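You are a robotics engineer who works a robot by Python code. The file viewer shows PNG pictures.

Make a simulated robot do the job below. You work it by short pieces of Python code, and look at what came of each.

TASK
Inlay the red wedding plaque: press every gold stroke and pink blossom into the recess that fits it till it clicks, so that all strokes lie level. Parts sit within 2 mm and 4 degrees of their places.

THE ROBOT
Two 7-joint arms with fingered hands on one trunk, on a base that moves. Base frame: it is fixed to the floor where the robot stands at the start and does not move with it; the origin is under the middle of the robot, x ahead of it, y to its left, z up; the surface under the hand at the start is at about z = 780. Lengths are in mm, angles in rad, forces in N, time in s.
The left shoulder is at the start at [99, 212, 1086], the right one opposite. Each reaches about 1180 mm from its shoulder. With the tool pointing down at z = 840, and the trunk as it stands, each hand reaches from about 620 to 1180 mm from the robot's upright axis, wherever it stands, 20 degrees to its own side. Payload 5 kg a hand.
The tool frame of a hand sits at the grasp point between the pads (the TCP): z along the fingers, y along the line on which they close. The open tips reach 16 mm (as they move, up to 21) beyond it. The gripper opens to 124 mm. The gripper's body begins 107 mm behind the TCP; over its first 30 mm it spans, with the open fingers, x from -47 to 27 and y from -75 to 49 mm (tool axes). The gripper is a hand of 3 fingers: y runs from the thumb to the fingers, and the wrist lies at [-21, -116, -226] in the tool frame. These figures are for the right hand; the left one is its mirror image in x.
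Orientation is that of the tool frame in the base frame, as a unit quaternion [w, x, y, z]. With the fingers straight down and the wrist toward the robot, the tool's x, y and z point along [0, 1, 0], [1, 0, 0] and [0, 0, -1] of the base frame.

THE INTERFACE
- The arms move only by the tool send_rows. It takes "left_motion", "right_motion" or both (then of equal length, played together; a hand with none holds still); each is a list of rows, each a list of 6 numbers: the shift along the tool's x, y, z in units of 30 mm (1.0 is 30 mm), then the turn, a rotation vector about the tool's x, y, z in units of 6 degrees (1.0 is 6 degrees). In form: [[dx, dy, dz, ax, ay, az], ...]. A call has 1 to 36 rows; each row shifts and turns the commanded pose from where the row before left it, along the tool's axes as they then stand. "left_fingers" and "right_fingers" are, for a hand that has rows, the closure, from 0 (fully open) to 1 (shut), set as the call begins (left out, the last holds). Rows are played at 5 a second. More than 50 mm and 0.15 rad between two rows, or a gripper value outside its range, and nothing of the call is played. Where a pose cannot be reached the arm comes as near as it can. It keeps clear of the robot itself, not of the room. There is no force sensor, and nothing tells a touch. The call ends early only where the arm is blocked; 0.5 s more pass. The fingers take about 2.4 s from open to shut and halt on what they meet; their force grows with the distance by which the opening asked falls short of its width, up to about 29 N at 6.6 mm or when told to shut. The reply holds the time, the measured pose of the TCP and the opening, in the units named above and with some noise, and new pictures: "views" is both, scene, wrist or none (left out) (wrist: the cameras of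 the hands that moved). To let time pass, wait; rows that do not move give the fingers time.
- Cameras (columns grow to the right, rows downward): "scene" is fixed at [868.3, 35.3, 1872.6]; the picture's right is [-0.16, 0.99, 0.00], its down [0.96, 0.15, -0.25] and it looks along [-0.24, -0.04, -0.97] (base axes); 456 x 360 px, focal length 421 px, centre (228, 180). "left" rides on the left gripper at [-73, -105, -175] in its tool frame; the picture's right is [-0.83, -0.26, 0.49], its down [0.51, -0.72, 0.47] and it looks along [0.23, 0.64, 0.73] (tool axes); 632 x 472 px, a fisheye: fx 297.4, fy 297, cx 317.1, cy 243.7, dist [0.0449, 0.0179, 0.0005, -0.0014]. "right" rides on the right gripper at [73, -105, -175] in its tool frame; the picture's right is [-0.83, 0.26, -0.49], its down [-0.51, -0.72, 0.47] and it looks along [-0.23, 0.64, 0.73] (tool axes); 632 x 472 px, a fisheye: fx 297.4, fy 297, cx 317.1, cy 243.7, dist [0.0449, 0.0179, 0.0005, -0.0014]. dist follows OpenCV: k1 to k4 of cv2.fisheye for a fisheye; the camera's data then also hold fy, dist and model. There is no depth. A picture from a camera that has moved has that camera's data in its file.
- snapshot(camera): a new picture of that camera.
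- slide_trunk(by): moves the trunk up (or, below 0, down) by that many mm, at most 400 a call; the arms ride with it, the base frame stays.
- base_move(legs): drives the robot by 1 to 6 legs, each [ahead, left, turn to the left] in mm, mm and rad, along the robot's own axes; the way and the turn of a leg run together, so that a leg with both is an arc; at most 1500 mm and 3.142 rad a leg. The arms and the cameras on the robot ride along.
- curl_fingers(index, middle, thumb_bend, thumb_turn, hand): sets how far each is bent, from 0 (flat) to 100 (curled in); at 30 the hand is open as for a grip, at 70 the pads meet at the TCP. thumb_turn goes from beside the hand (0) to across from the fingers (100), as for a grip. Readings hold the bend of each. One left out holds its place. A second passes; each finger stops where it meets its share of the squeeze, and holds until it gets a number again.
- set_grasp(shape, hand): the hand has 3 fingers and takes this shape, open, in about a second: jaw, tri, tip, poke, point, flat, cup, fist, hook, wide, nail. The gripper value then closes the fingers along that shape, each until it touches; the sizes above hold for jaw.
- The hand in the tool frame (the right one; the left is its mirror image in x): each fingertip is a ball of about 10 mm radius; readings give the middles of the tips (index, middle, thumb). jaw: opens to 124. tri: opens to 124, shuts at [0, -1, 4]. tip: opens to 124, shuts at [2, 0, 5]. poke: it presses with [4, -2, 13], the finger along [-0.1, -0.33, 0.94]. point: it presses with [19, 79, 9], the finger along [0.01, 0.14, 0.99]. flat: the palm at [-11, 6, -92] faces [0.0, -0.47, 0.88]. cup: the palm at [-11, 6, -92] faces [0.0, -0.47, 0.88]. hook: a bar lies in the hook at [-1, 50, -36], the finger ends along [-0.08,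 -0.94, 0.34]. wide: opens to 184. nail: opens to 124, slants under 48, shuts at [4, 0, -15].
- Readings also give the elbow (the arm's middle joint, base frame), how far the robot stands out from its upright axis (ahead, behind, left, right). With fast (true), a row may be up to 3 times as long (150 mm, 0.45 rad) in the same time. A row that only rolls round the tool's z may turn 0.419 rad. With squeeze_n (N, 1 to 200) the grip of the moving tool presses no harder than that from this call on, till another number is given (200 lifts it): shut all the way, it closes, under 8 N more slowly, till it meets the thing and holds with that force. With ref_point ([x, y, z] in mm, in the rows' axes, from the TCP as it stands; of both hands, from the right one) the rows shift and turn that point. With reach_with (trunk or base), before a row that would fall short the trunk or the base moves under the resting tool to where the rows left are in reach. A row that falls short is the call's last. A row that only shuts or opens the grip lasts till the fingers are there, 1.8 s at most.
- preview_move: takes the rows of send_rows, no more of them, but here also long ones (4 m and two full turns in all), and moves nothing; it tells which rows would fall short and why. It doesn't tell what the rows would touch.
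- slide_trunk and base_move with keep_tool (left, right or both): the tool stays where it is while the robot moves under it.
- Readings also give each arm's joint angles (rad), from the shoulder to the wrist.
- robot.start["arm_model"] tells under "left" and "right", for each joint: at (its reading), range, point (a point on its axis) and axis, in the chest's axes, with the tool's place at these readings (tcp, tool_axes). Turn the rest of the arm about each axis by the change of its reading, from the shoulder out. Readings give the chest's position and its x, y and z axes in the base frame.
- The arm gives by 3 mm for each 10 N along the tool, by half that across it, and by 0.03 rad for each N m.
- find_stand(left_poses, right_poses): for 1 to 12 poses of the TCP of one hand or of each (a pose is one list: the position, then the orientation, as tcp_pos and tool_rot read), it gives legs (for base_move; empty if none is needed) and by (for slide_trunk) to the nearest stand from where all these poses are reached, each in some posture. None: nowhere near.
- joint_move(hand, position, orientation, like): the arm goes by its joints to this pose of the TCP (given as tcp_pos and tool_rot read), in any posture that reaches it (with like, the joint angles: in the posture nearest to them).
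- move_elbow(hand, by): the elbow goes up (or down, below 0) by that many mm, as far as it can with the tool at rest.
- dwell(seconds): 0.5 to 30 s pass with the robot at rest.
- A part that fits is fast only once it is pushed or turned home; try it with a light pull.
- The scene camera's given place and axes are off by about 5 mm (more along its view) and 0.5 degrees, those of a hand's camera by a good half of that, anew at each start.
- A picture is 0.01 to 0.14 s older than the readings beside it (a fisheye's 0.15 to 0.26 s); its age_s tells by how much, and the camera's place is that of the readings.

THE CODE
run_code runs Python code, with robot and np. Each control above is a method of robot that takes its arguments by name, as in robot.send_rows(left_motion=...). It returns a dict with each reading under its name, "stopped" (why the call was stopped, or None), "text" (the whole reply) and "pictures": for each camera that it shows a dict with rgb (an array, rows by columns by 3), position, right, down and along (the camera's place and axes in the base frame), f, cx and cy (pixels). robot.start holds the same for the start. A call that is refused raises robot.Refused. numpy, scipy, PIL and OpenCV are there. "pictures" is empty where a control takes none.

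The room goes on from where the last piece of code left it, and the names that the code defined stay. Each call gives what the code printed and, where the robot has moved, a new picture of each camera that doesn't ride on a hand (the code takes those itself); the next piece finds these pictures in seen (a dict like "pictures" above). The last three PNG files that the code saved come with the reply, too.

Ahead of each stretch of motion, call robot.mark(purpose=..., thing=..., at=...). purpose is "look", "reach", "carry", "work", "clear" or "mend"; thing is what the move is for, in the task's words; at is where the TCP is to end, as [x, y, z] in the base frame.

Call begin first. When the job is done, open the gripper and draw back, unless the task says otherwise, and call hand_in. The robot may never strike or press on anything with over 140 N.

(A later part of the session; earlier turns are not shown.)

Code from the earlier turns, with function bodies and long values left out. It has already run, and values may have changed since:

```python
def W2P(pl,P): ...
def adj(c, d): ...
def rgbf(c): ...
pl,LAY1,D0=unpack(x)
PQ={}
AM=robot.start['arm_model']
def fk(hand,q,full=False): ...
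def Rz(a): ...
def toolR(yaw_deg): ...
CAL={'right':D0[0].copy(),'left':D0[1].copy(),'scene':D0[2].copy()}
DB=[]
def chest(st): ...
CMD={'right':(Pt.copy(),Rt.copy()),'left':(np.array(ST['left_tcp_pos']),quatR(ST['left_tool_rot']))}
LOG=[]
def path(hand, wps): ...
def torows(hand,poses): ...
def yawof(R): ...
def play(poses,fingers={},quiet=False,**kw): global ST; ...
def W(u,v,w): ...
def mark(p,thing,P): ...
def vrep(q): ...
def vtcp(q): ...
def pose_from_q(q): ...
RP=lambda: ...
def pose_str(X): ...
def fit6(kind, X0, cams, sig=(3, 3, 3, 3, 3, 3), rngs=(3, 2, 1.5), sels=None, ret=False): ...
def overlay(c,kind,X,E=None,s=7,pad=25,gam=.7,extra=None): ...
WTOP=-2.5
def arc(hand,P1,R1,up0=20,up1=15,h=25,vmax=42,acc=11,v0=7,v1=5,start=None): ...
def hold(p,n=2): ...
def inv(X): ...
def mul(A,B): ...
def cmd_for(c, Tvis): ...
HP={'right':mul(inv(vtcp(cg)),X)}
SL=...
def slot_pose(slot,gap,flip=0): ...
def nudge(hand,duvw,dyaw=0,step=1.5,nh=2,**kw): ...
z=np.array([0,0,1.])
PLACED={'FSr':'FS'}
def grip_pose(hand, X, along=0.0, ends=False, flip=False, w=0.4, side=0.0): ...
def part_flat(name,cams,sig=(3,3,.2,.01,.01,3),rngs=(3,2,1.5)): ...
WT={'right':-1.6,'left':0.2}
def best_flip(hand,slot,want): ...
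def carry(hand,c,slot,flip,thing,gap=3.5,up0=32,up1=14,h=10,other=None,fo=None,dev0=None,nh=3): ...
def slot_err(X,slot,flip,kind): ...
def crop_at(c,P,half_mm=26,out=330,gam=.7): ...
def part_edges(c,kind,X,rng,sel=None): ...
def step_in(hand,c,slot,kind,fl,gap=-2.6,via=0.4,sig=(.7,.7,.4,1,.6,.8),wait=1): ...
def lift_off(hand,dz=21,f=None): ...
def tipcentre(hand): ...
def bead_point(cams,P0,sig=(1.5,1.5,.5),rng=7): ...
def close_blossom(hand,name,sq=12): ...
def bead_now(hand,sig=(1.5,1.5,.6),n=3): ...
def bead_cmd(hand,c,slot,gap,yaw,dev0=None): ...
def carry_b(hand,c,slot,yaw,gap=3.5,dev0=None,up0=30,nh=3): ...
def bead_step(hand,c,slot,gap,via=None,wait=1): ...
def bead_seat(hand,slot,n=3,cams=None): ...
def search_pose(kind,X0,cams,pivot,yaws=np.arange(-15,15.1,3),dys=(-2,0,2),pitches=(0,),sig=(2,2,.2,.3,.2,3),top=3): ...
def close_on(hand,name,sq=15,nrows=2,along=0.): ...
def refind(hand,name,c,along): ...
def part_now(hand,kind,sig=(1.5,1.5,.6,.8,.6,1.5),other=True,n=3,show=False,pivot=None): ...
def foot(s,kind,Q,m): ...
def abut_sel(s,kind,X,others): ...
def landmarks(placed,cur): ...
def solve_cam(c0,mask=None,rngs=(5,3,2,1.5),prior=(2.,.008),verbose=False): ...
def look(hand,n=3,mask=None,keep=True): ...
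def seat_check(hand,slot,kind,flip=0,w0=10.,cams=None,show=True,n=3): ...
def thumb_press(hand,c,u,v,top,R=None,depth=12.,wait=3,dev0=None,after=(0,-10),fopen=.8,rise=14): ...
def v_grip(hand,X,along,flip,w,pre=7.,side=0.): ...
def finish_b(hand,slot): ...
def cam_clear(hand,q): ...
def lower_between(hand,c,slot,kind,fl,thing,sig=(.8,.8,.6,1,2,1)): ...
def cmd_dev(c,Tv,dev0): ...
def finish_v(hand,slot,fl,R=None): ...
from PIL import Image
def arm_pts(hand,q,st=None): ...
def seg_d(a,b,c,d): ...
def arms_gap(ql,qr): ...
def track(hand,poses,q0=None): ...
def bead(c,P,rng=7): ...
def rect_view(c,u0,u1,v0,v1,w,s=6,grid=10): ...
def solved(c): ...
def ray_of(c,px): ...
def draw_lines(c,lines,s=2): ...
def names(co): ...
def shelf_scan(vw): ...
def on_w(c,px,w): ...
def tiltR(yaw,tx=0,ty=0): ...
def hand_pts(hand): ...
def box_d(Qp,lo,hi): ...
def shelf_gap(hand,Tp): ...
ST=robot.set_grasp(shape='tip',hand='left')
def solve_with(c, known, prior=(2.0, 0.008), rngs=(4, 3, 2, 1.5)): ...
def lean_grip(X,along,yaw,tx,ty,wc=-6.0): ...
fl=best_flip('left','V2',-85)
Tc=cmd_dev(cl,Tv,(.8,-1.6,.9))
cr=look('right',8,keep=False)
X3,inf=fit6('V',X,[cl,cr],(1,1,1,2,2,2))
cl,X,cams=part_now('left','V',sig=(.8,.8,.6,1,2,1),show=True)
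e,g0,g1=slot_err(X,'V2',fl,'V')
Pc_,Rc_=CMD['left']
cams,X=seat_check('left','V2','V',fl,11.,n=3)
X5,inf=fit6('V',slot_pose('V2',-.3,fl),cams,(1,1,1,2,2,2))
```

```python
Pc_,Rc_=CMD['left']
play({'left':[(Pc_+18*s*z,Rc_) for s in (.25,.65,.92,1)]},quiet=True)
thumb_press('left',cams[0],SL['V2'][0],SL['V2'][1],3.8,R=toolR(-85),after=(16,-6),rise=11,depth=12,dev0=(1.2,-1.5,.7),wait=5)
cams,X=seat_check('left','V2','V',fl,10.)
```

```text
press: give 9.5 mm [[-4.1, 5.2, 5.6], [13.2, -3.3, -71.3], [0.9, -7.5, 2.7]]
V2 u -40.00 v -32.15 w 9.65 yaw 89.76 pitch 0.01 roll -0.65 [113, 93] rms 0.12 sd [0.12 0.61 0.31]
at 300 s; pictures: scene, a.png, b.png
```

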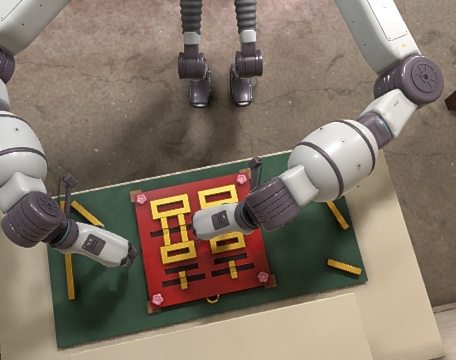

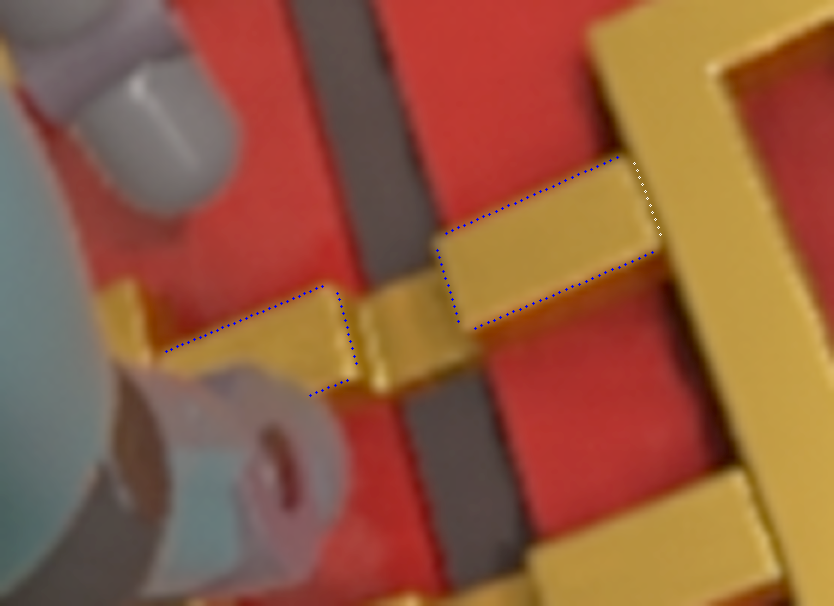

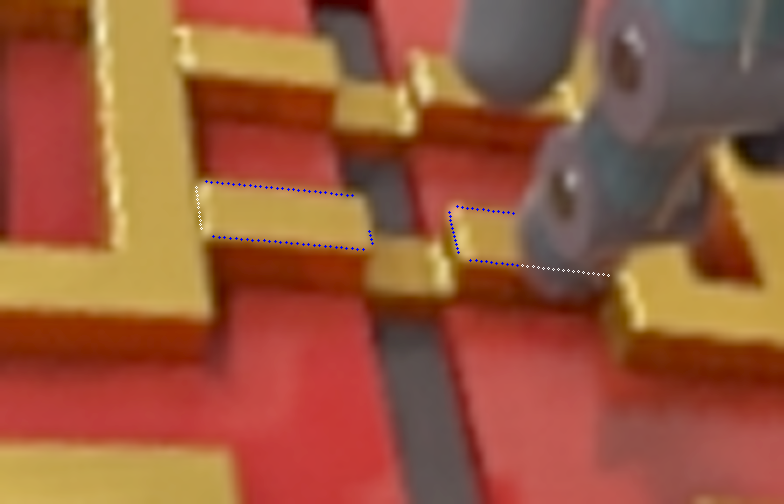

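```python
PLACED['V2']='V'; CUR={}
cl,cr=cams
print(AM['right']['range'])
XL=pose_from_q(PQ['LB']); XH=pose_from_q(PQ['H1a'])
for flip in (False,True):
    Tv=grip_pose('right',XL,w=26,flip=flip); p=arc('right',*Tv,up0=0,up1=8,h=8); qs=track('right',p); q_=qs[-1]
    print('LB',yawof(Tv[1]),len(p),q_,cam_clear('right',q_),np.linalg.norm(W2P(pl,chest(ST)[0]+chest(ST)[1]@fk('right',q_)[0])-W2P(pl,Tv[0])))
    print(robot.preview_move(right_motion=torows('right',p))['text'][:300])
Tv=grip_pose('left',XH,along=28,w=26,flip=True); p=arc('left',*Tv,up0=4,up1=8,h=8); qs=track('left',p); print('H1a',W2P(pl,Tv[0]),yawof(Tv[1]),len(p),qs[-1],cam_clear('left',qs[-1]))
print(robot.preview_move(left_motion=torows('left',p))['text'][:300])
print(ST['right_joint angles'],cam_clear('right',np.array(ST['right_joint angles'])),ST['left_joint angles'],cam_clear('left',np.array(ST['left_joint angles'])))
print([(g[0],np.round(W2P(pl,g[2][0])),round(yawof(g[2][1])),round(cam_clear(g[0],np.array(g[8])))) for g in LOG if cam_clear(g[0],np.array(g[8]))<75])
```

```text
[[-1.15192, 2.96706], [-0.40143, 2.56563], [-2.56563, 2.56563], [0.03491, 2.51327], [-2.86234, 2.86234], [-2.00713, 2.00713], [-3.00197, 3.00197]]
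LB 88.8062824726751 9 [ 2.    0.86 -1.24  1.05  2.01 -1.63 -1.5 ] 44.15968053445612 8.792374216146765e-13
every row is in reach
right fingertips at the last pose, as now bent (base frame): [[827.0, -345.0, 826.0], [850.0, -367.0, 889.0], [846.0, -393.0, 828.0]]
LB -91.19371752732496 21 [ 2.3   0.85 -1.77  1.56  1.09 -1.79  2.1 ] 107.50406059109073 6.148555841259604e-13
every row is in reach
right fingertips at the last pose, as now bent (base frame): [[847.0, -392.0, 826.0], [823.0, -369.0, 889.0], [828.0, -343.0, 828.0]]
H1a [-358.09   27.41   26.  ] -71.26789539320421 14 [ 1.77  1.   -1.01  1.63  1.68 -1.21 -0.57] 92.9484830906097
every row is in reach
left fingertips at the last pose, as now bent (base frame): [[669.0, 284.0, 828.0], [664.0, 314.0, 890.0], [642.0, 321.0, 829.0]]
[1.878, 0.881, -1.086, 1.485, 1.662, -1.21, -0.529] 94.30299757450948 [1.957, 0.525, -1.237, 1.552, 1.583, -1.162, -0.379] 100.48725391799904
[('left', array([-278.,   58.,   34.]), -85, 69), ('right', array([221., 108.,  28.]), 68, 55), ('left', array([-278.,   59.,   -6.]), -85, 69), ('left', array([-277.,   59.,   -2.]), -85, 70), ('left', array([-277.,   59.,   -2.]), -85, 70), ('left', array([-277.,   59.,    0.]), -85, 70), ('left', array([-277.,   59.,    0.]), -85, 70), ('right', array([221., 107.,  -0.]), 68, 57), ('right', array([223., 108.,   1.]), 68, 57), ('right', array([223., 108.,   2.]), 68, 57), ('right', array([223., 108.,   2.]), 68, 57), ('right', array([299.,  47.,  30.]), 69, 51), ('left', array([-179.,  -33.,   33.]), -132, 22), ('left', array([-179.,  -32.,    2.]), -132, 25), ('left', array([-181.,  -32.,    1.]), -132, 25), ('left', array([-181.,  -32.,    1.]), -132, 25)]
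at 300 s; pictures: scene
```

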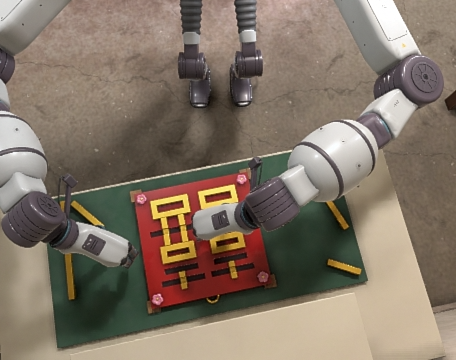

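```python
TvR=grip_pose('right',XL,along=0,w=26,flip=True); TvR=(TvR[0]+TvR[1]@[2.5,0,0],TvR[1]); pR=arc('right',*TvR,up0=0,up1=8,h=8); qs=track('right',pR)
print([(np.round(W2P(pl,a)),np.round(W2P(pl,b))) for a,b,r in arm_pts('right',qs[-1])], min(shelf_gap('right',a)[0] for a in pR))
TvL=grip_pose('left',XH,along=28,w=26,flip=True); pL=arc('left',*TvL,up0=5,up1=14,h=8); print([np.round(W2P(pl,a[0])) for a in pL])
mark('reach','long gold bar stroke',TvR[0])
ST=robot.set_grasp(shape='jaw',hand='right'); ST=robot.set_grasp(shape='jaw',hand='left')
play({'right':hold(pR,2),'left':hold(pL,2)},{'right':1-26/124,'left':1-26/124})
cl=look('left',3); vrep(cl); cr=look('right',3,keep=False); vrep(cr)
for c_,fn in ((cl,'a.png'),(cr,'b.png')):
    im=Image.fromarray(np.clip(rgbf(c_),0,255).astype(np.uint8)); im.resize((im.width*2,im.height*2),Image.LANCZOS).save(fn)
```

```text
[(array([  26., -737.,  277.]), array([ 411., -452.,  304.])), (array([ 411., -452.,  304.]), array([219., -56., 252.])), (array([219., -56., 252.]), array([323., -47., 146.])), (array([323., -47., 146.]), array([335., -37.,  26.])), (array([231.,  38., 201.]), array([231.,  38., 201.])), (array([231.,  38., 201.]), array([275., -46., 196.]))] 138.0
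[array([-41., -14.,  44.]), array([-53., -12.,  46.]), array([-73., -10.,  47.]), array([-98.,  -7.,  48.]), array([-129.,   -2.,   48.]), array([-167.,    2.,   49.]), array([-206.,    8.,   49.]), array([-245.,   13.,   48.]), array([-282.,   17.,   47.]), array([-312.,   21.,   46.]), array([-337.,   25.,   44.]), array([-355.,   27.,   42.]), array([-358.,   27.,   32.]), array([-358.,   27.,   26.])]
right t=307.0 tcp [335.65 -36.85  24.78] yaw -91.16 dev [ 0.71  0.47 -1.22] [-0.02  0.11  0.03] w 25.8 tips [[9.3, 23.5, 4.9], [-15.6, 22.9, 6.0], [-0.5, -24.1, 2.6]]  
left t=307.0 tcp [-356.85   25.01   26.18] yaw -71.35 dev [ 1.24 -2.41  0.18] [-0.25  0.03 -0.08] w 26.0 tips [[-8.5, 22.7, 5.0], [15.0, 22.9, 4.2], [-0.2, -24.4, 3.0]]  
 vis tcp [-356.69   25.81   26.73] yaw -71.31 dev [ 1.41 -1.6   0.73] [-0.25 -0.06 -0.04] n 1134 rms 0.16
 vis tcp [335.1  -37.88  23.95] yaw -91.23 dev [ 0.16 -0.56 -2.05] [-0.08  0.17 -0.03] n 0 rms 0.00
at 307 s; pictures: scene, a.png, b.png
```

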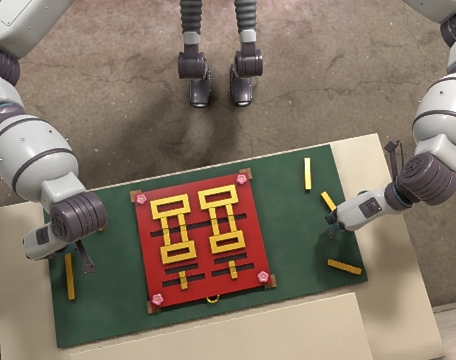

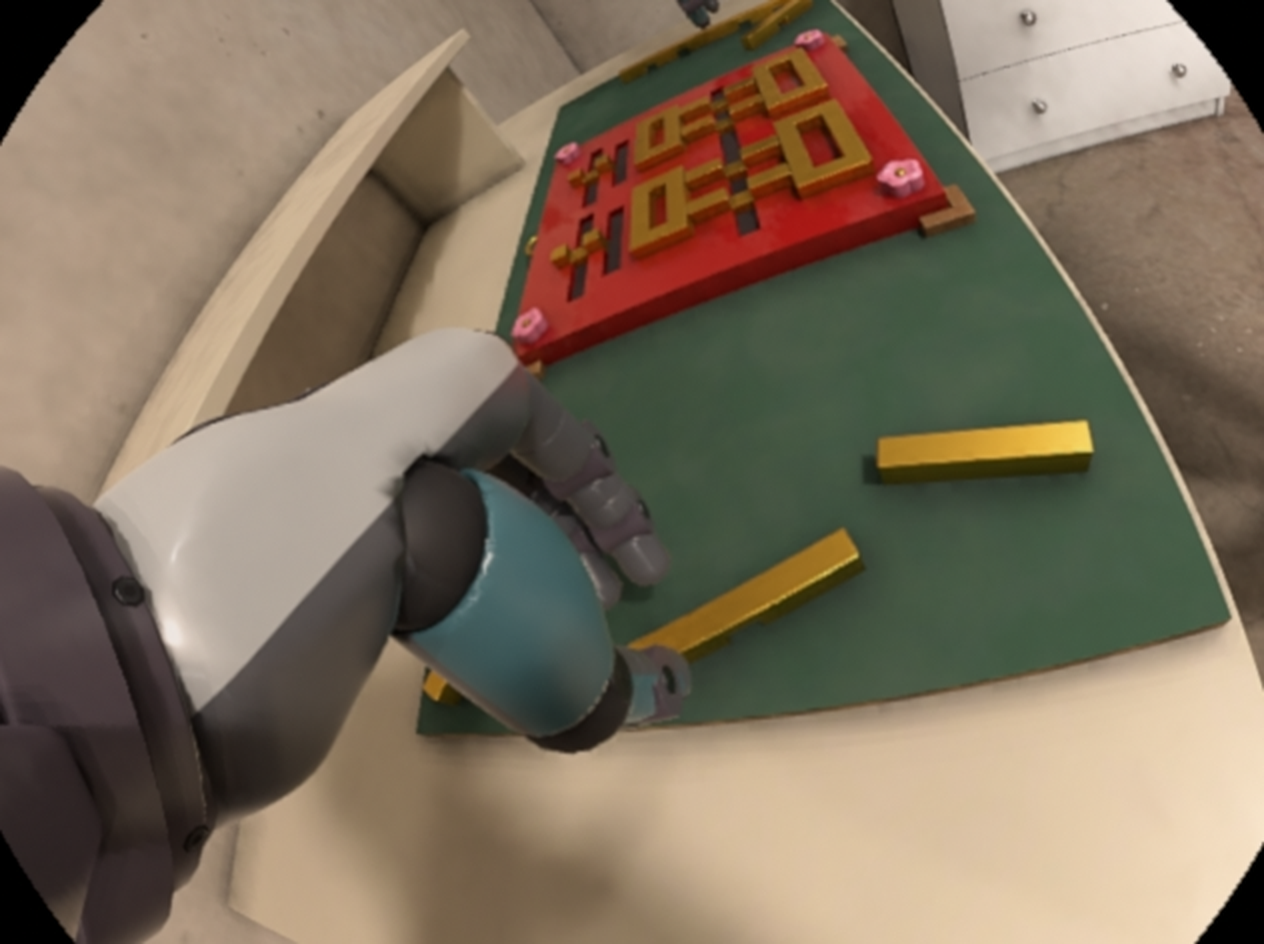

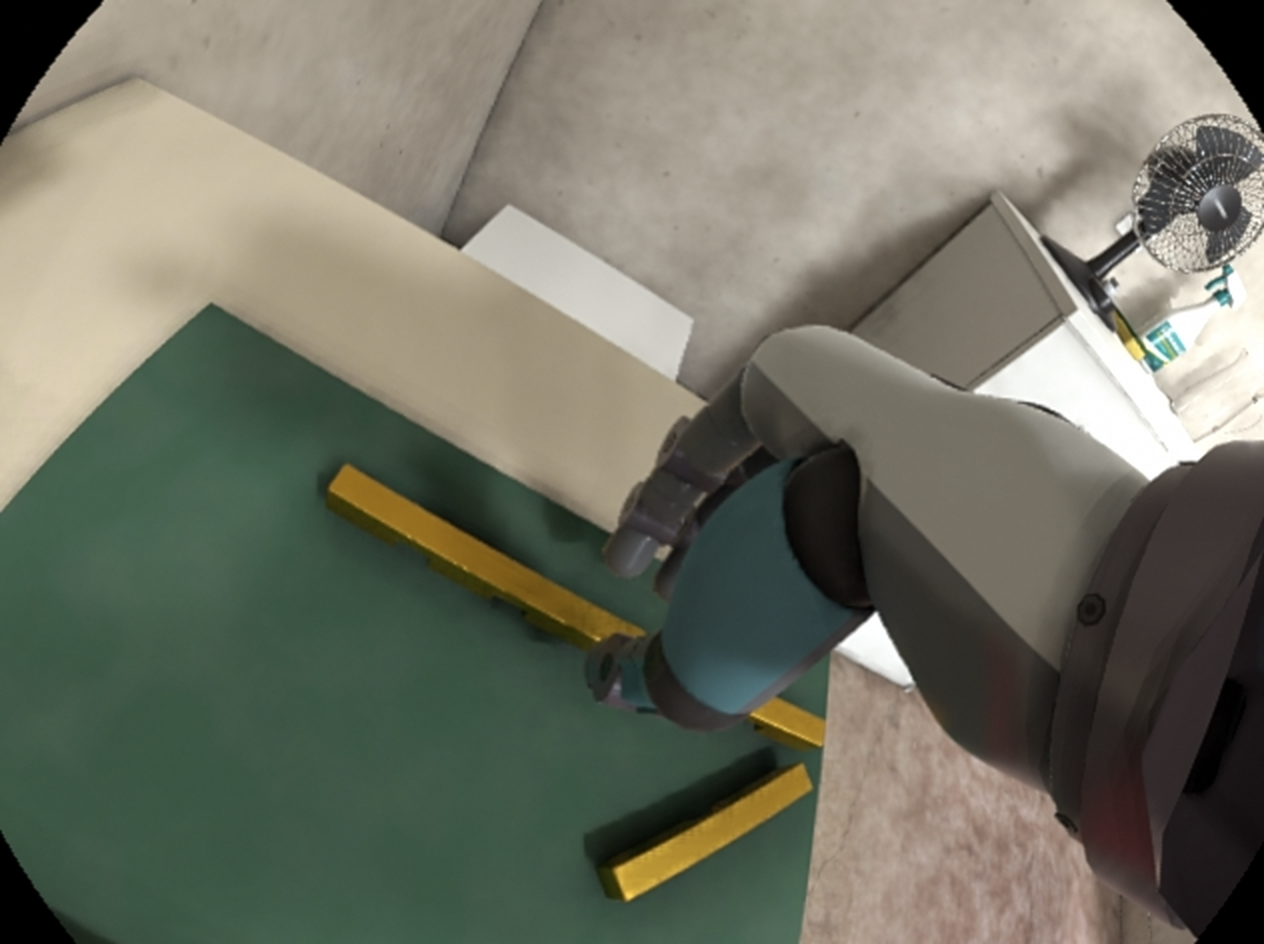

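```python
def flatX(n): q=PQ[n].copy(); q[3]=WTOP; return pose_from_q(q)
vw=[solved(DB[i]) for i in range(len(DB)) if DB[i]['cam']=='right' and W2P(pl,DB[i]['cmd'][0])[0]>250]; print([np.round(W2P(pl,v['cmd'][0])) for v in vw])
XL,inf=part_flat('LB',vw); XHb,inf=part_flat('H1b',vw)
cr=solve_with(cr,[('LB',XL),('H1',XHb)]); vrep(cr); print(cr['dd'])
Image.fromarray(overlay(cr,'LB',XL,part_edges(cr,'LB',XL,2),s=3)).save('a.png')
Tv=grip_pose('right',XL,along=0,w=WT['right']+2.2,flip=True); Tv=(Tv[0]+Tv[1]@[2.5,0,0],Tv[1])
Tc=cmd_for(cr,(Tv[0]+.8*z,Tv[1]))
play({'right':hold(path('right',[(Tc[0]+12*z,Tc[1],7),(Tc[0]+5*z,Tc[1],4),(Tc[0],Tc[1],2.6)]),2)})
cr=solve_with(look('right',3,keep=False),[('LB',XL),('H1',XHb)]); vrep(cr); print(W2P(pl,Tv[0]))
Image.fromarray(crop_at(cr,XL[0],90,800)).save('b.png')
```

```text
Traceback (most recent call last):
  File "code149", line 2, in <module>
    vw=[solved(DB[i]) for i in range(len(DB)) if DB[i]['cam']=='right' and W2P(pl,DB[i]['cmd'][0])[0]>250]; print([np.round(W2P(pl,v['cmd'][0])) for v in vw])
                                                                                  ~~~~~^^^^^^^
KeyError: 'cmd'
at 307 s; pictures: none, as the robot has not moved
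```

```python
vw=[solved(c_) for c_ in DB if c_['cam']=='right' and 'cmd' in c_ and W2P(pl,c_['cmd'][0])[0]>250]; print([np.round(W2P(pl,v['cmd'][0])) for v in vw])
XL,inf=part_flat('LB',vw); XHb,inf=part_flat('H1b',vw)
cr=solve_with(cr,[('LB',XL),('H1',XHb)]); vrep(cr); print(cr['dd'])
Image.fromarray(overlay(cr,'LB',XL,part_edges(cr,'LB',XL,2),s=3)).save('a.png')
assert cr['nfit']>200 and np.linalg.norm(cr['dd'][:3])<4
Tv=grip_pose('right',XL,along=0,w=WT['right']+2.2,flip=True); Tv=(Tv[0]+Tv[1]@[2.5,0,0],Tv[1])
Tc=cmd_for(cr,(Tv[0]+.8*z,Tv[1]))
play({'right':hold(path('right',[(Tc[0]+12*z,Tc[1],7),(Tc[0]+5*z,Tc[1],4),(Tc[0],Tc[1],2.6)]),2)})
cr=solve_with(look('right',3,keep=False),[('LB',XL),('H1',XHb)]); vrep(cr); print(W2P(pl,Tv[0]))
Image.fromarray(crop_at(cr,XL[0],90,800)).save('b.png')
```

```text
[array([267., -16.,  22.]), array([267., -15.,   0.]), array([267., -15.,   1.]), array([ 371., -146.,   28.]), array([ 374., -145.,    3.])]
LB u 334.39 v -40.76 w -2.40 yaw 88.82 pitch -0.00 roll -0.00 [138, 146, 158, 183, 174] rms 0.13
H1b u 273.87 v -114.35 w -2.42 yaw -50.62 pitch -0.00 roll 0.00 [156, 144, 147, 175, 172] rms 0.23
 vis tcp [335.74 -38.44  22.71] yaw -91.53 dev [ 0.8  -1.12 -3.29] [-0.22  0.81 -0.33] n 479 rms 0.25
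[-2.35 -1.06  1.77 -0.01  0.01 -0.  ]
right t=308.7 tcp [333.88 -36.72   3.58] yaw -91.05 dev [-0.26  0.43 -1.11] [-0.19 -0.   -0.2 ] w 25.8 tips [[9.3, 23.5, 4.9], [-15.6, 22.9, 6.0], [-0.5, -24.1, 2.6]]  
 vis tcp [334.53 -38.11   2.2 ] yaw -91.31 dev [ 0.39 -0.96 -2.5 ] [-0.39  0.48 -0.47] n 479 rms 0.27
[334.94 -38.27   0.6 ]
at 309 s; pictures: scene, a.png, b.png
```

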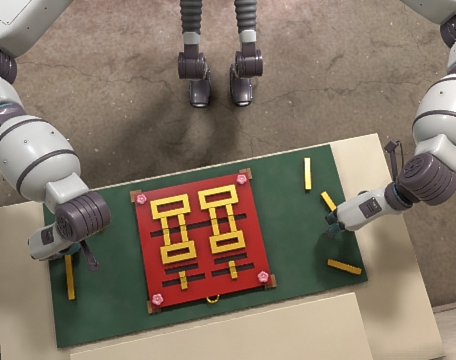

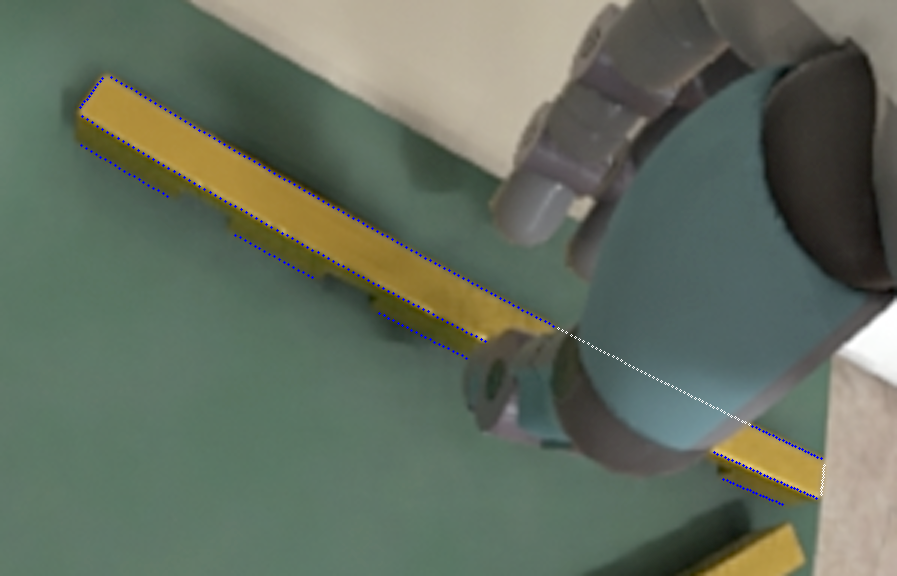

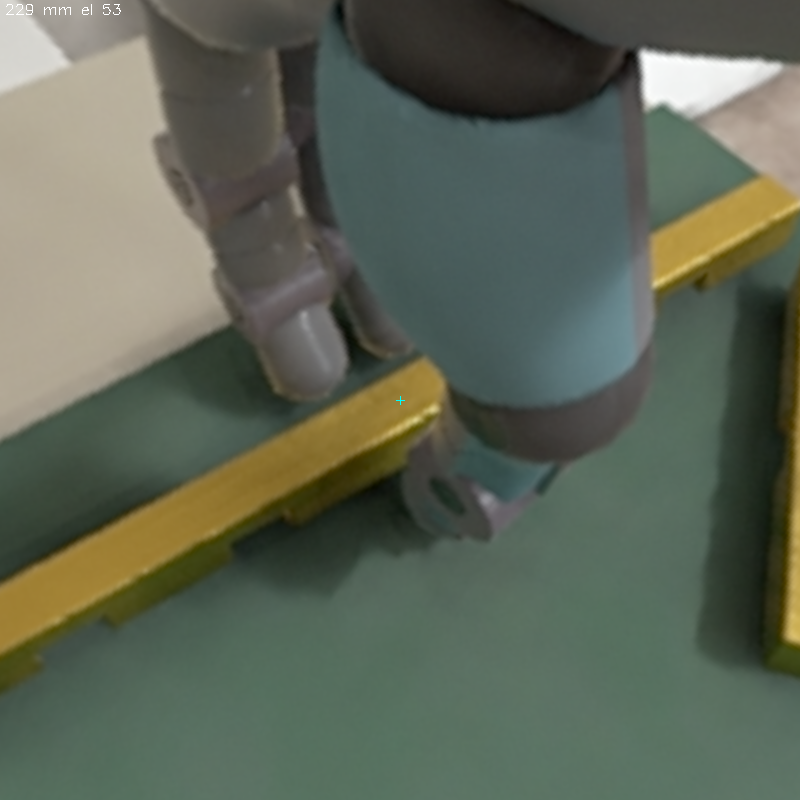

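```python
Pc_,Rc_=CMD['right']; Tn=(Pc_+RP()@[0.3,0,-1.3],Rc_)
play({'right':[Tn]*3},{'right':1.0},squeeze_n=22)
cr=solve_with(look('right',4,keep=False),[('H1',XHb)],prior=(1.5,.004)); vrep(cr)
X,inf=search_pose('LB',flatX('LB'),[cr],np.zeros(3),yaws=np.arange(-3,3.1,.75),dys=(-2,-1,0,1,2),sig=(2,2,.5,.5,.3,3))
HP['right']=mul(inv(vtcp(cr)),X); print(pose_str(X),inf['n'],inf['rms'],HP['right'][0])
Image.fromarray(overlay(cr,'LB',X,inf['E'][0],s=3)).save('a.png')
fl=best_flip('right','LB',0); Tv=mul(slot_pose('LB',16,fl),inv(HP['right'])); print(fl,yawof(Tv[1]),W2P(pl,Tv[0]))
p=arc('right',*Tv,up0=40,up1=10,h=6); qs=track('right',p); print(len(p),qs[-1],[np.round(W2P(pl,a[0])) for a in p])
print([np.round(W2P(pl,mul(a,HP['right'])[0]+mul(a,HP['right'])[1]@[s_*124,0,-15.5])) for a in p[::3] for s_ in (-1,1)])
```

```text
right t=310.5 tcp [334.87 -36.35   2.78] yaw -91.05 dev [ 0.44  0.8  -0.61] [-0.17 -0.12 -0.2 ] w 7.3 tips [[6.8, 12.5, 5.0], [-14.5, 12.6, 5.1], [0.9, -16.1, 2.5]]  
 vis tcp [333.98 -34.91   3.8 ] yaw -91.79 dev [-0.46  2.24  0.41] [ 2.11  0.72 -0.94] n 166 rms 0.10
u 333.19 v -40.66 w -2.46 yaw 86.33 pitch 0.25 roll 1.14 [290] 0.2499908776150131 [-5.86 -0.37  6.19]
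180 1.8936077686704778 [ -5.76 -31.6   37.79]
17 [ 2.01  0.72 -1.35  1.9   0.95 -1.33  1.  ] [array([334., -37.,  11.]), array([334., -37.,  24.]), array([334., -37.,  44.]), array([320., -37.,  47.]), array([295., -37.,  49.]), array([266., -36.,  50.]), array([235., -36.,  51.]), array([203., -35.,  51.]), array([170., -34.,  52.]), array([137., -34.,  52.]), array([105., -33.,  52.]), array([ 73., -33.,  52.]), array([ 44., -32.,  51.]), array([ 19., -32.,  50.]), array([  1., -32.,  49.]), array([ -6., -32.,  44.]), array([ -6., -32.,  38.])]
[array([ 328., -167.,  -11.]), array([340.,  81., -12.]), array([ 331., -166.,   26.]), array([309.,  81.,  25.]), array([ 295., -151.,   30.]), array([180.,  69.,  28.]), array([ 236., -118.,   31.]), array([47., 42., 29.]), array([167., -72.,  30.]), array([-69.,   4.,  29.]), array([124., -32.,  22.]), array([-124.,  -32.,   22.])]
at 311 s; pictures: scene, a.png
```

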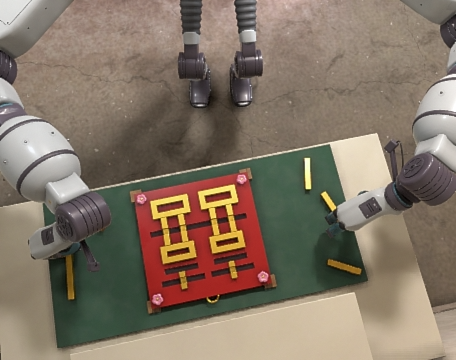

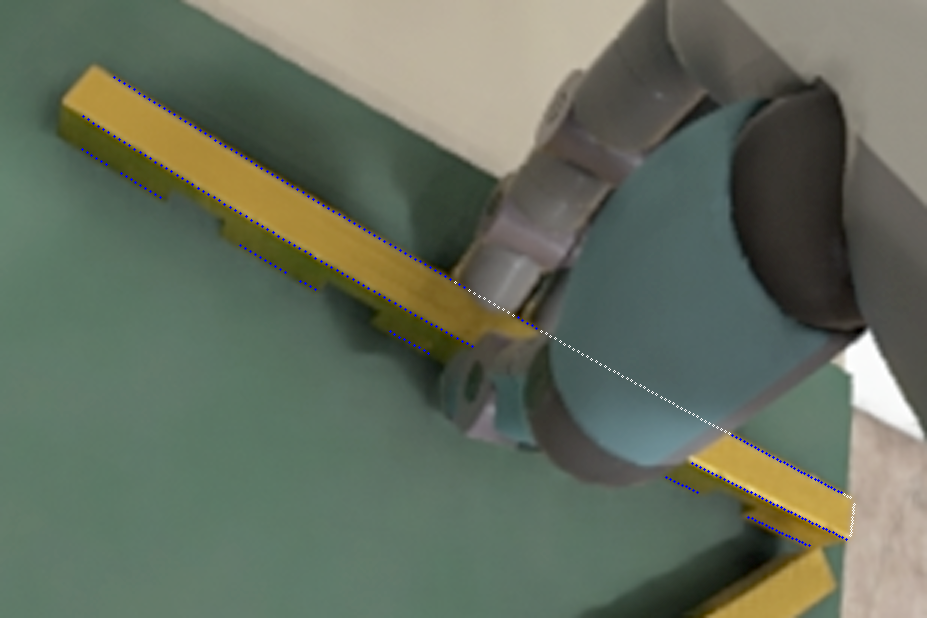

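```python
raw=cr['raw']; c_=adj(raw,CAL['right']); 
cr=dict(c_); cr['raw']=raw; cr['nfit']=0; cr['rms']=0; cr['dd']=np.zeros(6); vrep(cr)
X,inf=search_pose('LB',flatX('LB'),[cr],np.zeros(3),yaws=np.arange(-4,1.1,.5),dys=(-2,-1,0,1,2),sig=(3,2,1,.5,.5,3))
X,inf=fit6('LB',X,[cr],(4,2,1,.5,.5,3),rngs=(5,4,3,2,1.5))
HP['right']=mul(inv(vtcp(cr)),X); print(pose_str(X),inf['n'],inf['rms'],HP['right'][0])
Image.fromarray(overlay(cr,'LB',X,inf['E'][0],s=3)).save('a.png')
Xh,infh=fit6('H1',XHb,[cr],(3,3,.2,.01,.01,3),rngs=(5,4,3,2,1.5)); print(pose_str(Xh),infh['n'],infh['rms'],'before',pose_str(XHb))
Image.fromarray(crop_at(cr,W(318,-150,-8),60,700)).save('b.png')
```

```text
vis tcp [333.86 -35.75  -0.75] yaw -91.08 dev [-0.58  1.4  -4.14] [-0.07 -0.09 -0.23] n 0 rms 0.00
u 331.16 v -37.53 w -2.94 yaw 86.74 pitch 0.64 roll 1.31 [306] 0.16272225263233636 [-1.86 -2.67  2.16]
u 273.90 v -111.47 w -2.59 yaw -50.14 pitch 0.00 roll 0.00 [166] 0.44056998491690413 before u 273.87 v -114.35 w -2.42 yaw -50.62 pitch -0.00 roll 0.00
at 311 s; pictures: a.png, b.png
```

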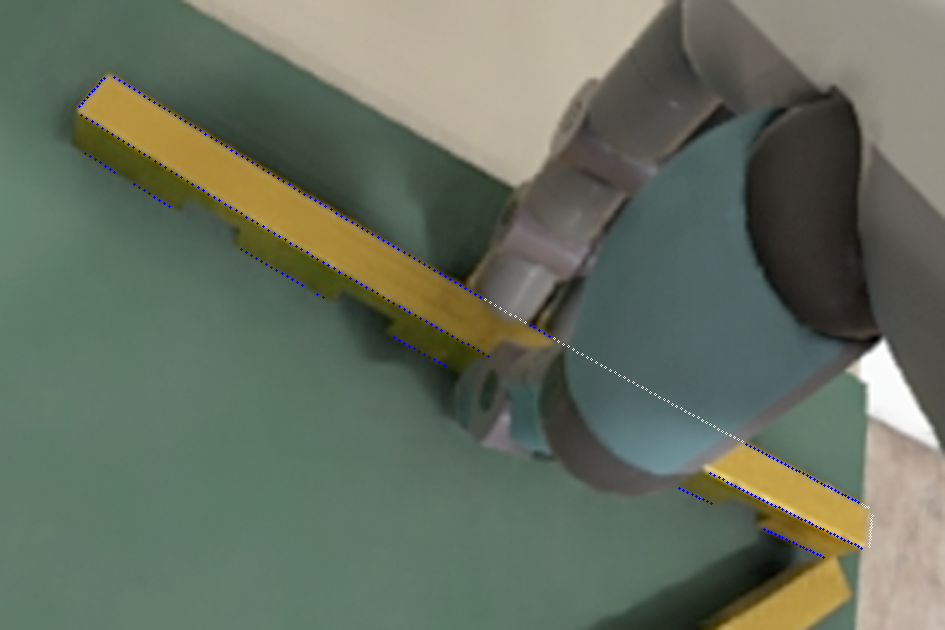

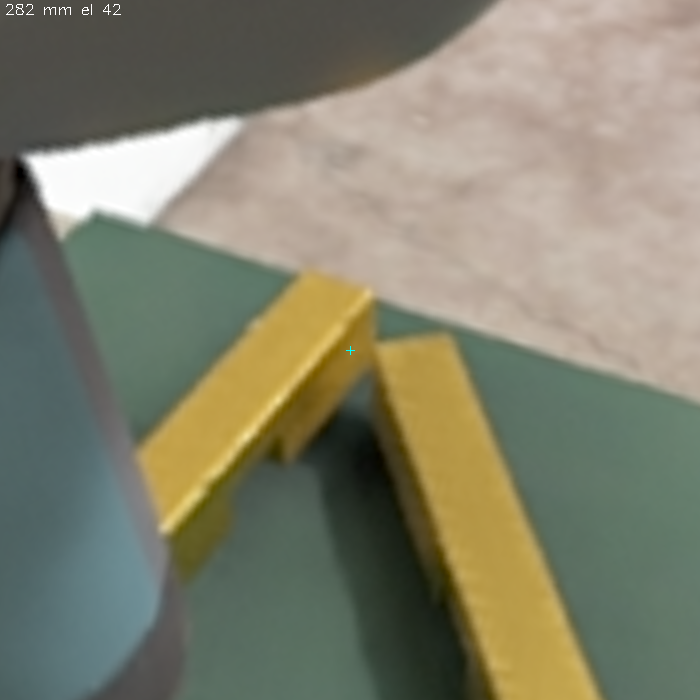

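```python
Tt=vtcp(cr); Xg=(Tt[0]+Tt[1]@[-2.3,-2.0,3.2],Rz(pl[3]+np.radians(86.7))); HP['right']=mul(inv(Tt),Xg)
fl=best_flip('right','LB',0); CUR={'LB':'LB'}
carry('right',cr,'LB',fl,'long gold bar stroke',gap=17,up0=40,up1=10,h=6,dev0=(-.8,.3,-1.5),nh=3)
cr,X,cams=part_now('right','LB',sig=(2.5,2,2,1.5,1.5,1.5),show=False); print('  corner err %.2f, gap %.2f..%.2f'%slot_err(X,'LB',fl,'LB'))
def show_lb(X,cams,kind='LB',s=(3,5)):
    for c_,fn,s_ in zip(cams,('a.png','b.png'),s): Image.fromarray(overlay(c_,kind,X,part_edges(c_,kind,X,1.5),s=s_)).save(fn)
show_lb(X,cams)
```

```text
right t=314.2 tcp [  1.72 -26.22  38.78] yaw -87.66 dev [-0.98  3.65  1.54] [ 0.    0.03 -0.11] w 7.4 tips [[6.8, 12.5, 5.0], [-14.5, 12.6, 5.1], [-0.2, -15.9, 3.0]]  
 vis tcp [  1.83 -28.23  37.  ] yaw -87.77 dev [-0.87  1.65 -0.24] [ 0.05  0.14 -0.22] n 758 rms 0.16
 part u 0.51 v -28.59 w 32.72 yaw -179.21 pitch -0.87 roll -0.46 gap 17.22 [11, 10] rms 0.21 slip [-0.6  -1.98 -1.04] [-0.63 -0.68  0.78] sd [2.23 0.59 1.55 1.36 0.91 0.64]
  corner err 5.15, gap 15.29..19.16
at 314 s; pictures: scene, a.png, b.png
```

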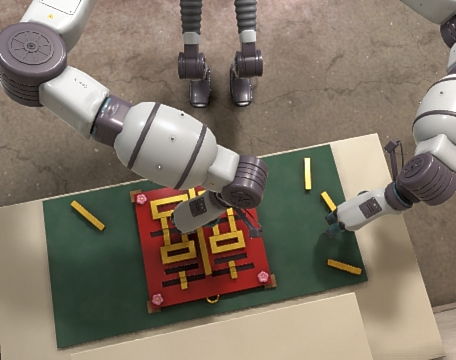

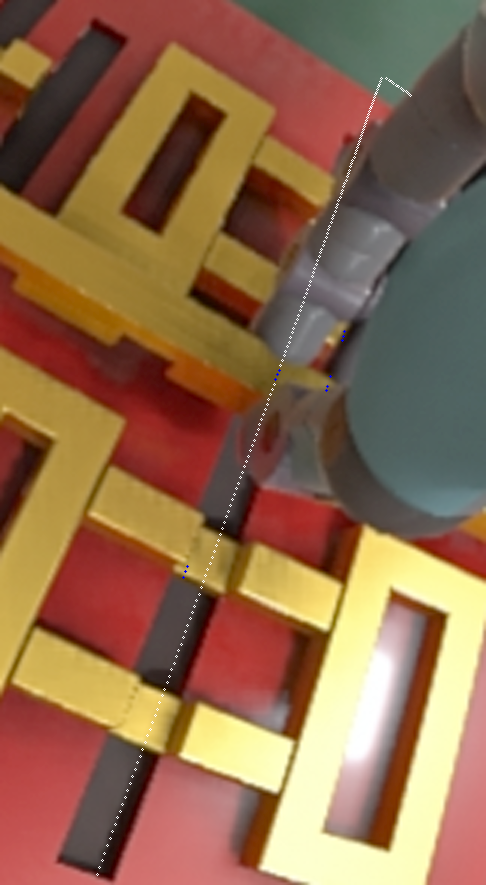

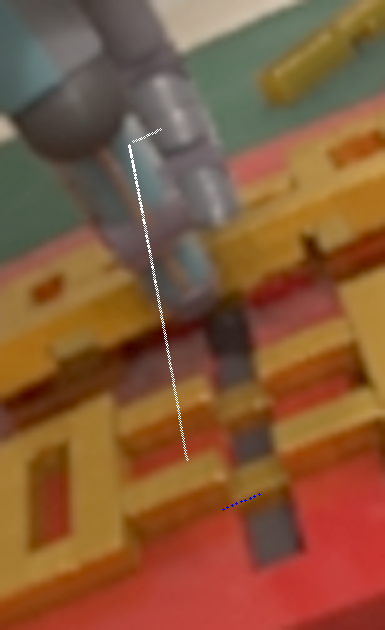

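```python
Xg=(Xg[0],RP()@Rz(np.radians(86.7))); HP['right']=mul(inv(Tt),Xg)
cr,X,cams=part_now('right','LB',sig=(2.5,2,2,1.5,1.5,1.5),show=False); show_lb(X,cams); print(HP['right'][0])
fl=best_flip('right','LB',0); Tv=mul(slot_pose('LB',14,fl),inv(HP['right'])); print(fl,yawof(Tv[1]),W2P(pl,Tv[0]))
```

```text
vis tcp [  1.83 -28.23  36.99] yaw -87.77 dev [-0.87  1.64 -0.25] [ 0.05  0.14 -0.22] n 763 rms 0.16
 part u -0.49 v -30.51 w 34.03 yaw 90.80 pitch 0.03 roll 1.85 gap 18.53 [278, 324] rms 0.14 slip [0.05 0.41 0.27] [ 1.66 -0.13  0.79] sd [0.16 0.09 0.13 0.38 0.09 0.07]
[-2.23 -2.41  2.93]
180 1.4349346581630869 [ -2.25 -29.64  32.53]
at 314 s; pictures: a.png, b.png
```

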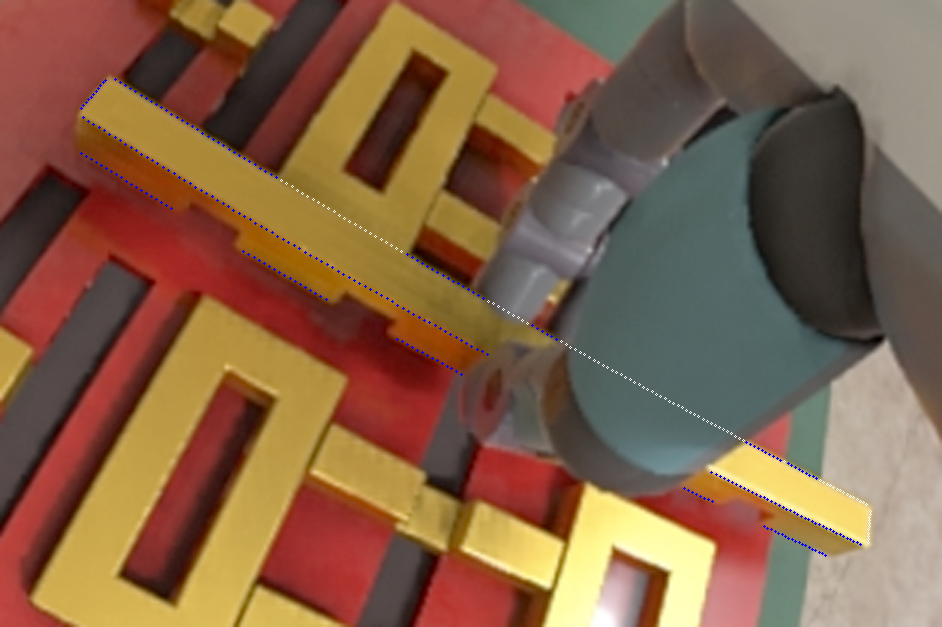

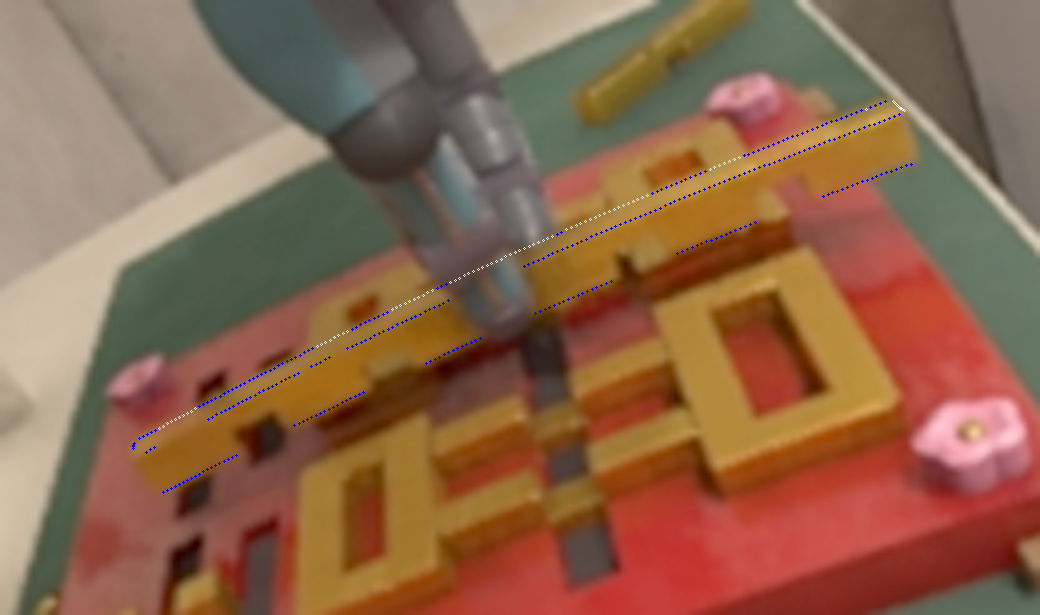

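```python
Tv=mul(slot_pose('LB',13.2,fl),inv(HP['right'])); Tc=cmd_dev(cr,Tv,(-.8,.6,-1.0)); mark('mend','long gold bar stroke, turned into line',Tc[0])
Rm=Rz(np.radians(-5))@Tc[1]
p=path('right',[(Tc[0]+7*z,Rm,10,.16),(Tc[0]+4*z,Tc[1],10,.06),(Tc[0],Tc[1],2.2)])
play({'right':hold(p,3)})
cr,X,cams=part_now('right','LB',sig=(1,1,1,1,.7,1.2),show=False); print('  corner err %.2f, gap %.2f..%.2f'%slot_err(X,'LB',fl,'LB')); show_lb(X,cams)
```

```text
right t=317.7 tcp [ -1.77 -30.68  32.68] yaw 1.41 dev [-0.32 -0.44 -0.05] [ 0.14  0.17 -0.25] w 6.9 tips [[9.8, 10.9, 4.8], [-14.6, 12.9, 4.7], [-0.2, -15.9, 3.0]]  
 vis tcp [ -2.28 -30.44  31.5 ] yaw 1.40 dev [-0.83 -0.2  -1.23] [ 0.28  0.07 -0.25] n 750 rms 0.16
 part u -0.79 v -32.90 w 28.36 yaw -176.65 pitch -0.24 roll -0.01 gap 12.86 [303, 305] rms 0.12 slip [ 0.75  0.21 -0.1 ] [ 0.15 -0.05  3.37] sd [0.13 0.08 0.13 0.38 0.08 0.05]
  corner err 8.25, gap 12.35..13.37
at 318 s; pictures: scene, a.png, b.png
```

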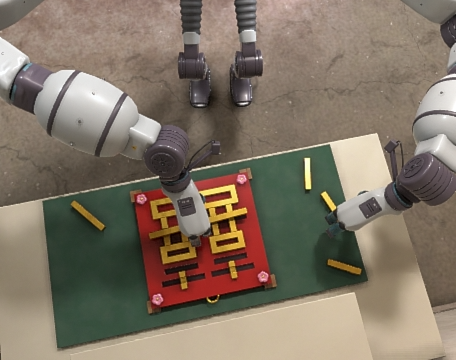

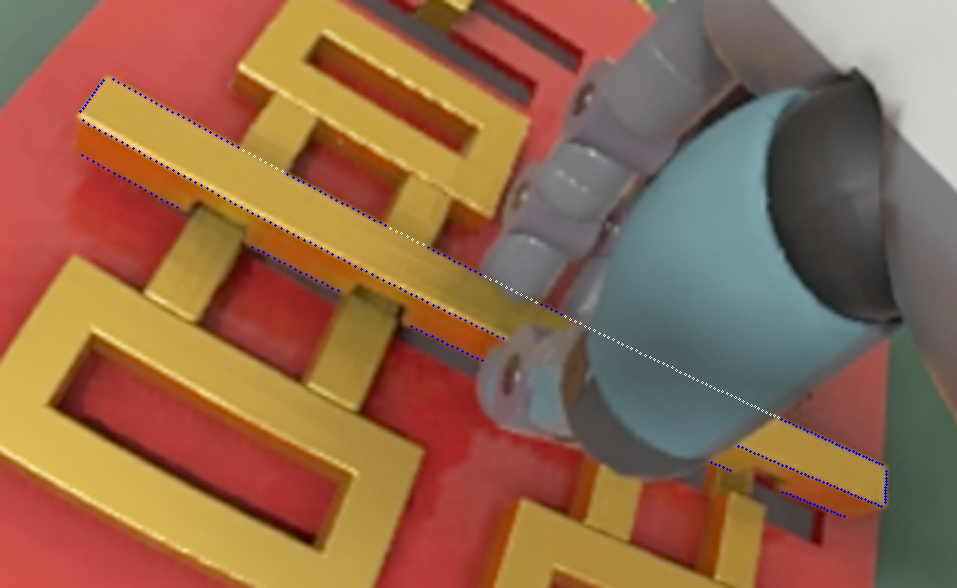

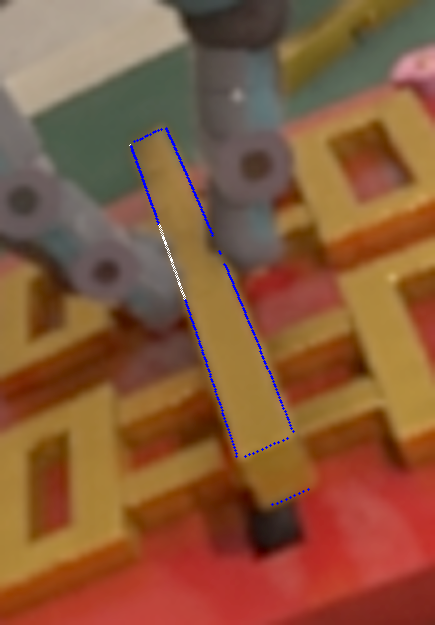

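```python
def lb_step(hand,c,slot,kind,gap,via=None,step=1.5,nh=2,sig=(.8,.8,.6,1,.5,.8),wait=0):
    Tb=cmd_for(c,mul(slot_pose(slot,gap,fl),inv(HP[hand])))
    if via is None: p=path(hand,[(Tb[0],Tb[1],step,.03)])
    else:
        Ta=cmd_for(c,mul(slot_pose(slot,via,fl),inv(HP[hand]))); n=max(2,int(np.ceil((via-gap)/step)))
        p=hold(path(hand,[(Ta[0],Ta[1],3,.03)]),wait)+[(Ta[0]+(Tb[0]-Ta[0])*(i+1)/n,Tb[1]) for i in range(n)]
    play({hand:hold(p,nh)},quiet=True)
    c,X,cams=part_now(hand,kind,sig=sig); print('  corner err %.2f, gap %.2f..%.2f'%slot_err(X,slot,fl,kind)); show_lb(X,cams,kind,s=(3,5) if kind=='LB' else (5,7)); return c,X,cams
mark('work','long gold bar stroke into its recess',CMD['right'][0]-15*z)
cr,X,cams=lb_step('right',cr,'LB','LB',11.6); print(ST['right_fingertips'])
```

```text
vis tcp [ -1.97 -29.89  29.21] yaw -1.76 dev [-1.44 -0.74 -2.25] [ 0.27  0.29 -0.07] n 744 rms 0.16
 part u -0.42 v -32.43 w 26.02 yaw 178.30 pitch 0.93 roll -0.10 gap 10.52 [307, 280] rms 0.15 slip [-0.19 -0.01 -0.07] [-0.29  0.99 -1.87] sd [0.14 0.1  0.15 0.38 0.09 0.06]
  corner err 4.19, gap 8.50..12.54
[[9.0, 11.7, 4.4], [-16.0, 11.6, 5.0], [-0.2, -15.9, 3.0]]
at 319 s; pictures: scene, a.png, b.png
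```

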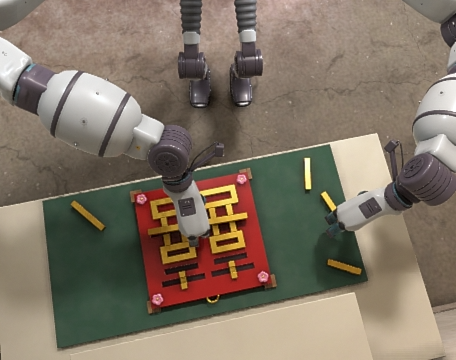

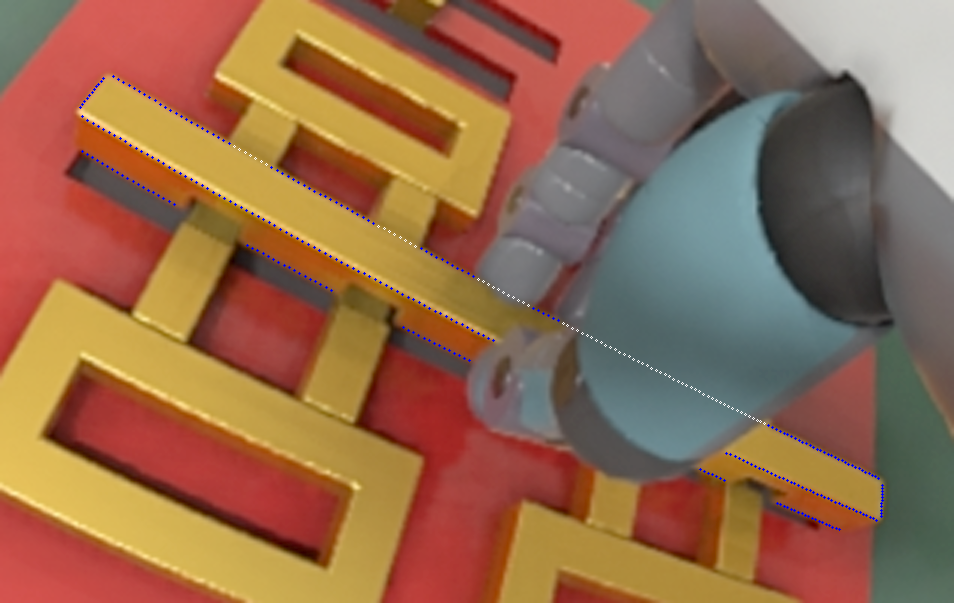

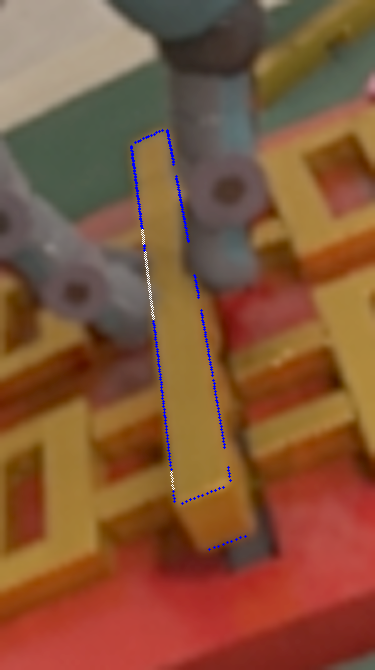

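```python
cr,X,cams=part_now('right','LB',sig=(.8,.8,.6,1,.5,.8)); print('  corner err %.2f, gap %.2f..%.2f'%slot_err(X,'LB',fl,'LB'))
for g in LOG[-5:]: print(g[0],round(g[1],1),g[4],g[5],g[6])
Image.fromarray(crop_at(cr,W(-62,-32,12),90,900)).save('a.png'); Image.fromarray(crop_at(cr,W(90,-32,12),70,700)).save('b.png')
```

```text
vis tcp [ -1.98 -29.9   29.22] yaw -1.76 dev [-1.45 -0.74 -2.25] [ 0.27  0.29 -0.07] n 743 rms 0.17
 part u -0.46 v -32.42 w 25.99 yaw 178.27 pitch 0.99 roll -0.20 gap 10.49 [307, 275] rms 0.15 slip [ 0.04 -0.02 -0.03] [-0.1   0.06 -0.04] sd [0.14 0.1  0.15 0.38 0.09 0.06]
  corner err 4.23, gap 8.33..12.66
right 308.7 25.8 [[9.3, 23.5, 4.9], [-15.6, 22.9, 6.0], [-0.5, -24.1, 2.6]] [61.0, 61.0, 61.0, 100.0]
right 310.5 7.3 [[6.8, 12.5, 5.0], [-14.5, 12.6, 5.1], [0.9, -16.1, 2.5]] [68.0, 68.0, 66.0, 100.0]
right 314.2 7.4 [[6.8, 12.5, 5.0], [-14.5, 12.6, 5.1], [-0.2, -15.9, 3.0]] [68.0, 68.0, 66.0, 100.0]
right 317.7 6.9 [[9.8, 10.9, 4.8], [-14.6, 12.9, 4.7], [-0.2, -15.9, 3.0]] [69.0, 68.0, 66.0, 100.0]
right 318.6 7.0 [[9.0, 11.7, 4.4], [-16.0, 11.6, 5.0], [-0.2, -15.9, 3.0]] [69.0, 69.0, 66.0, 100.0]
at 319 s; pictures: a.png, b.png
```

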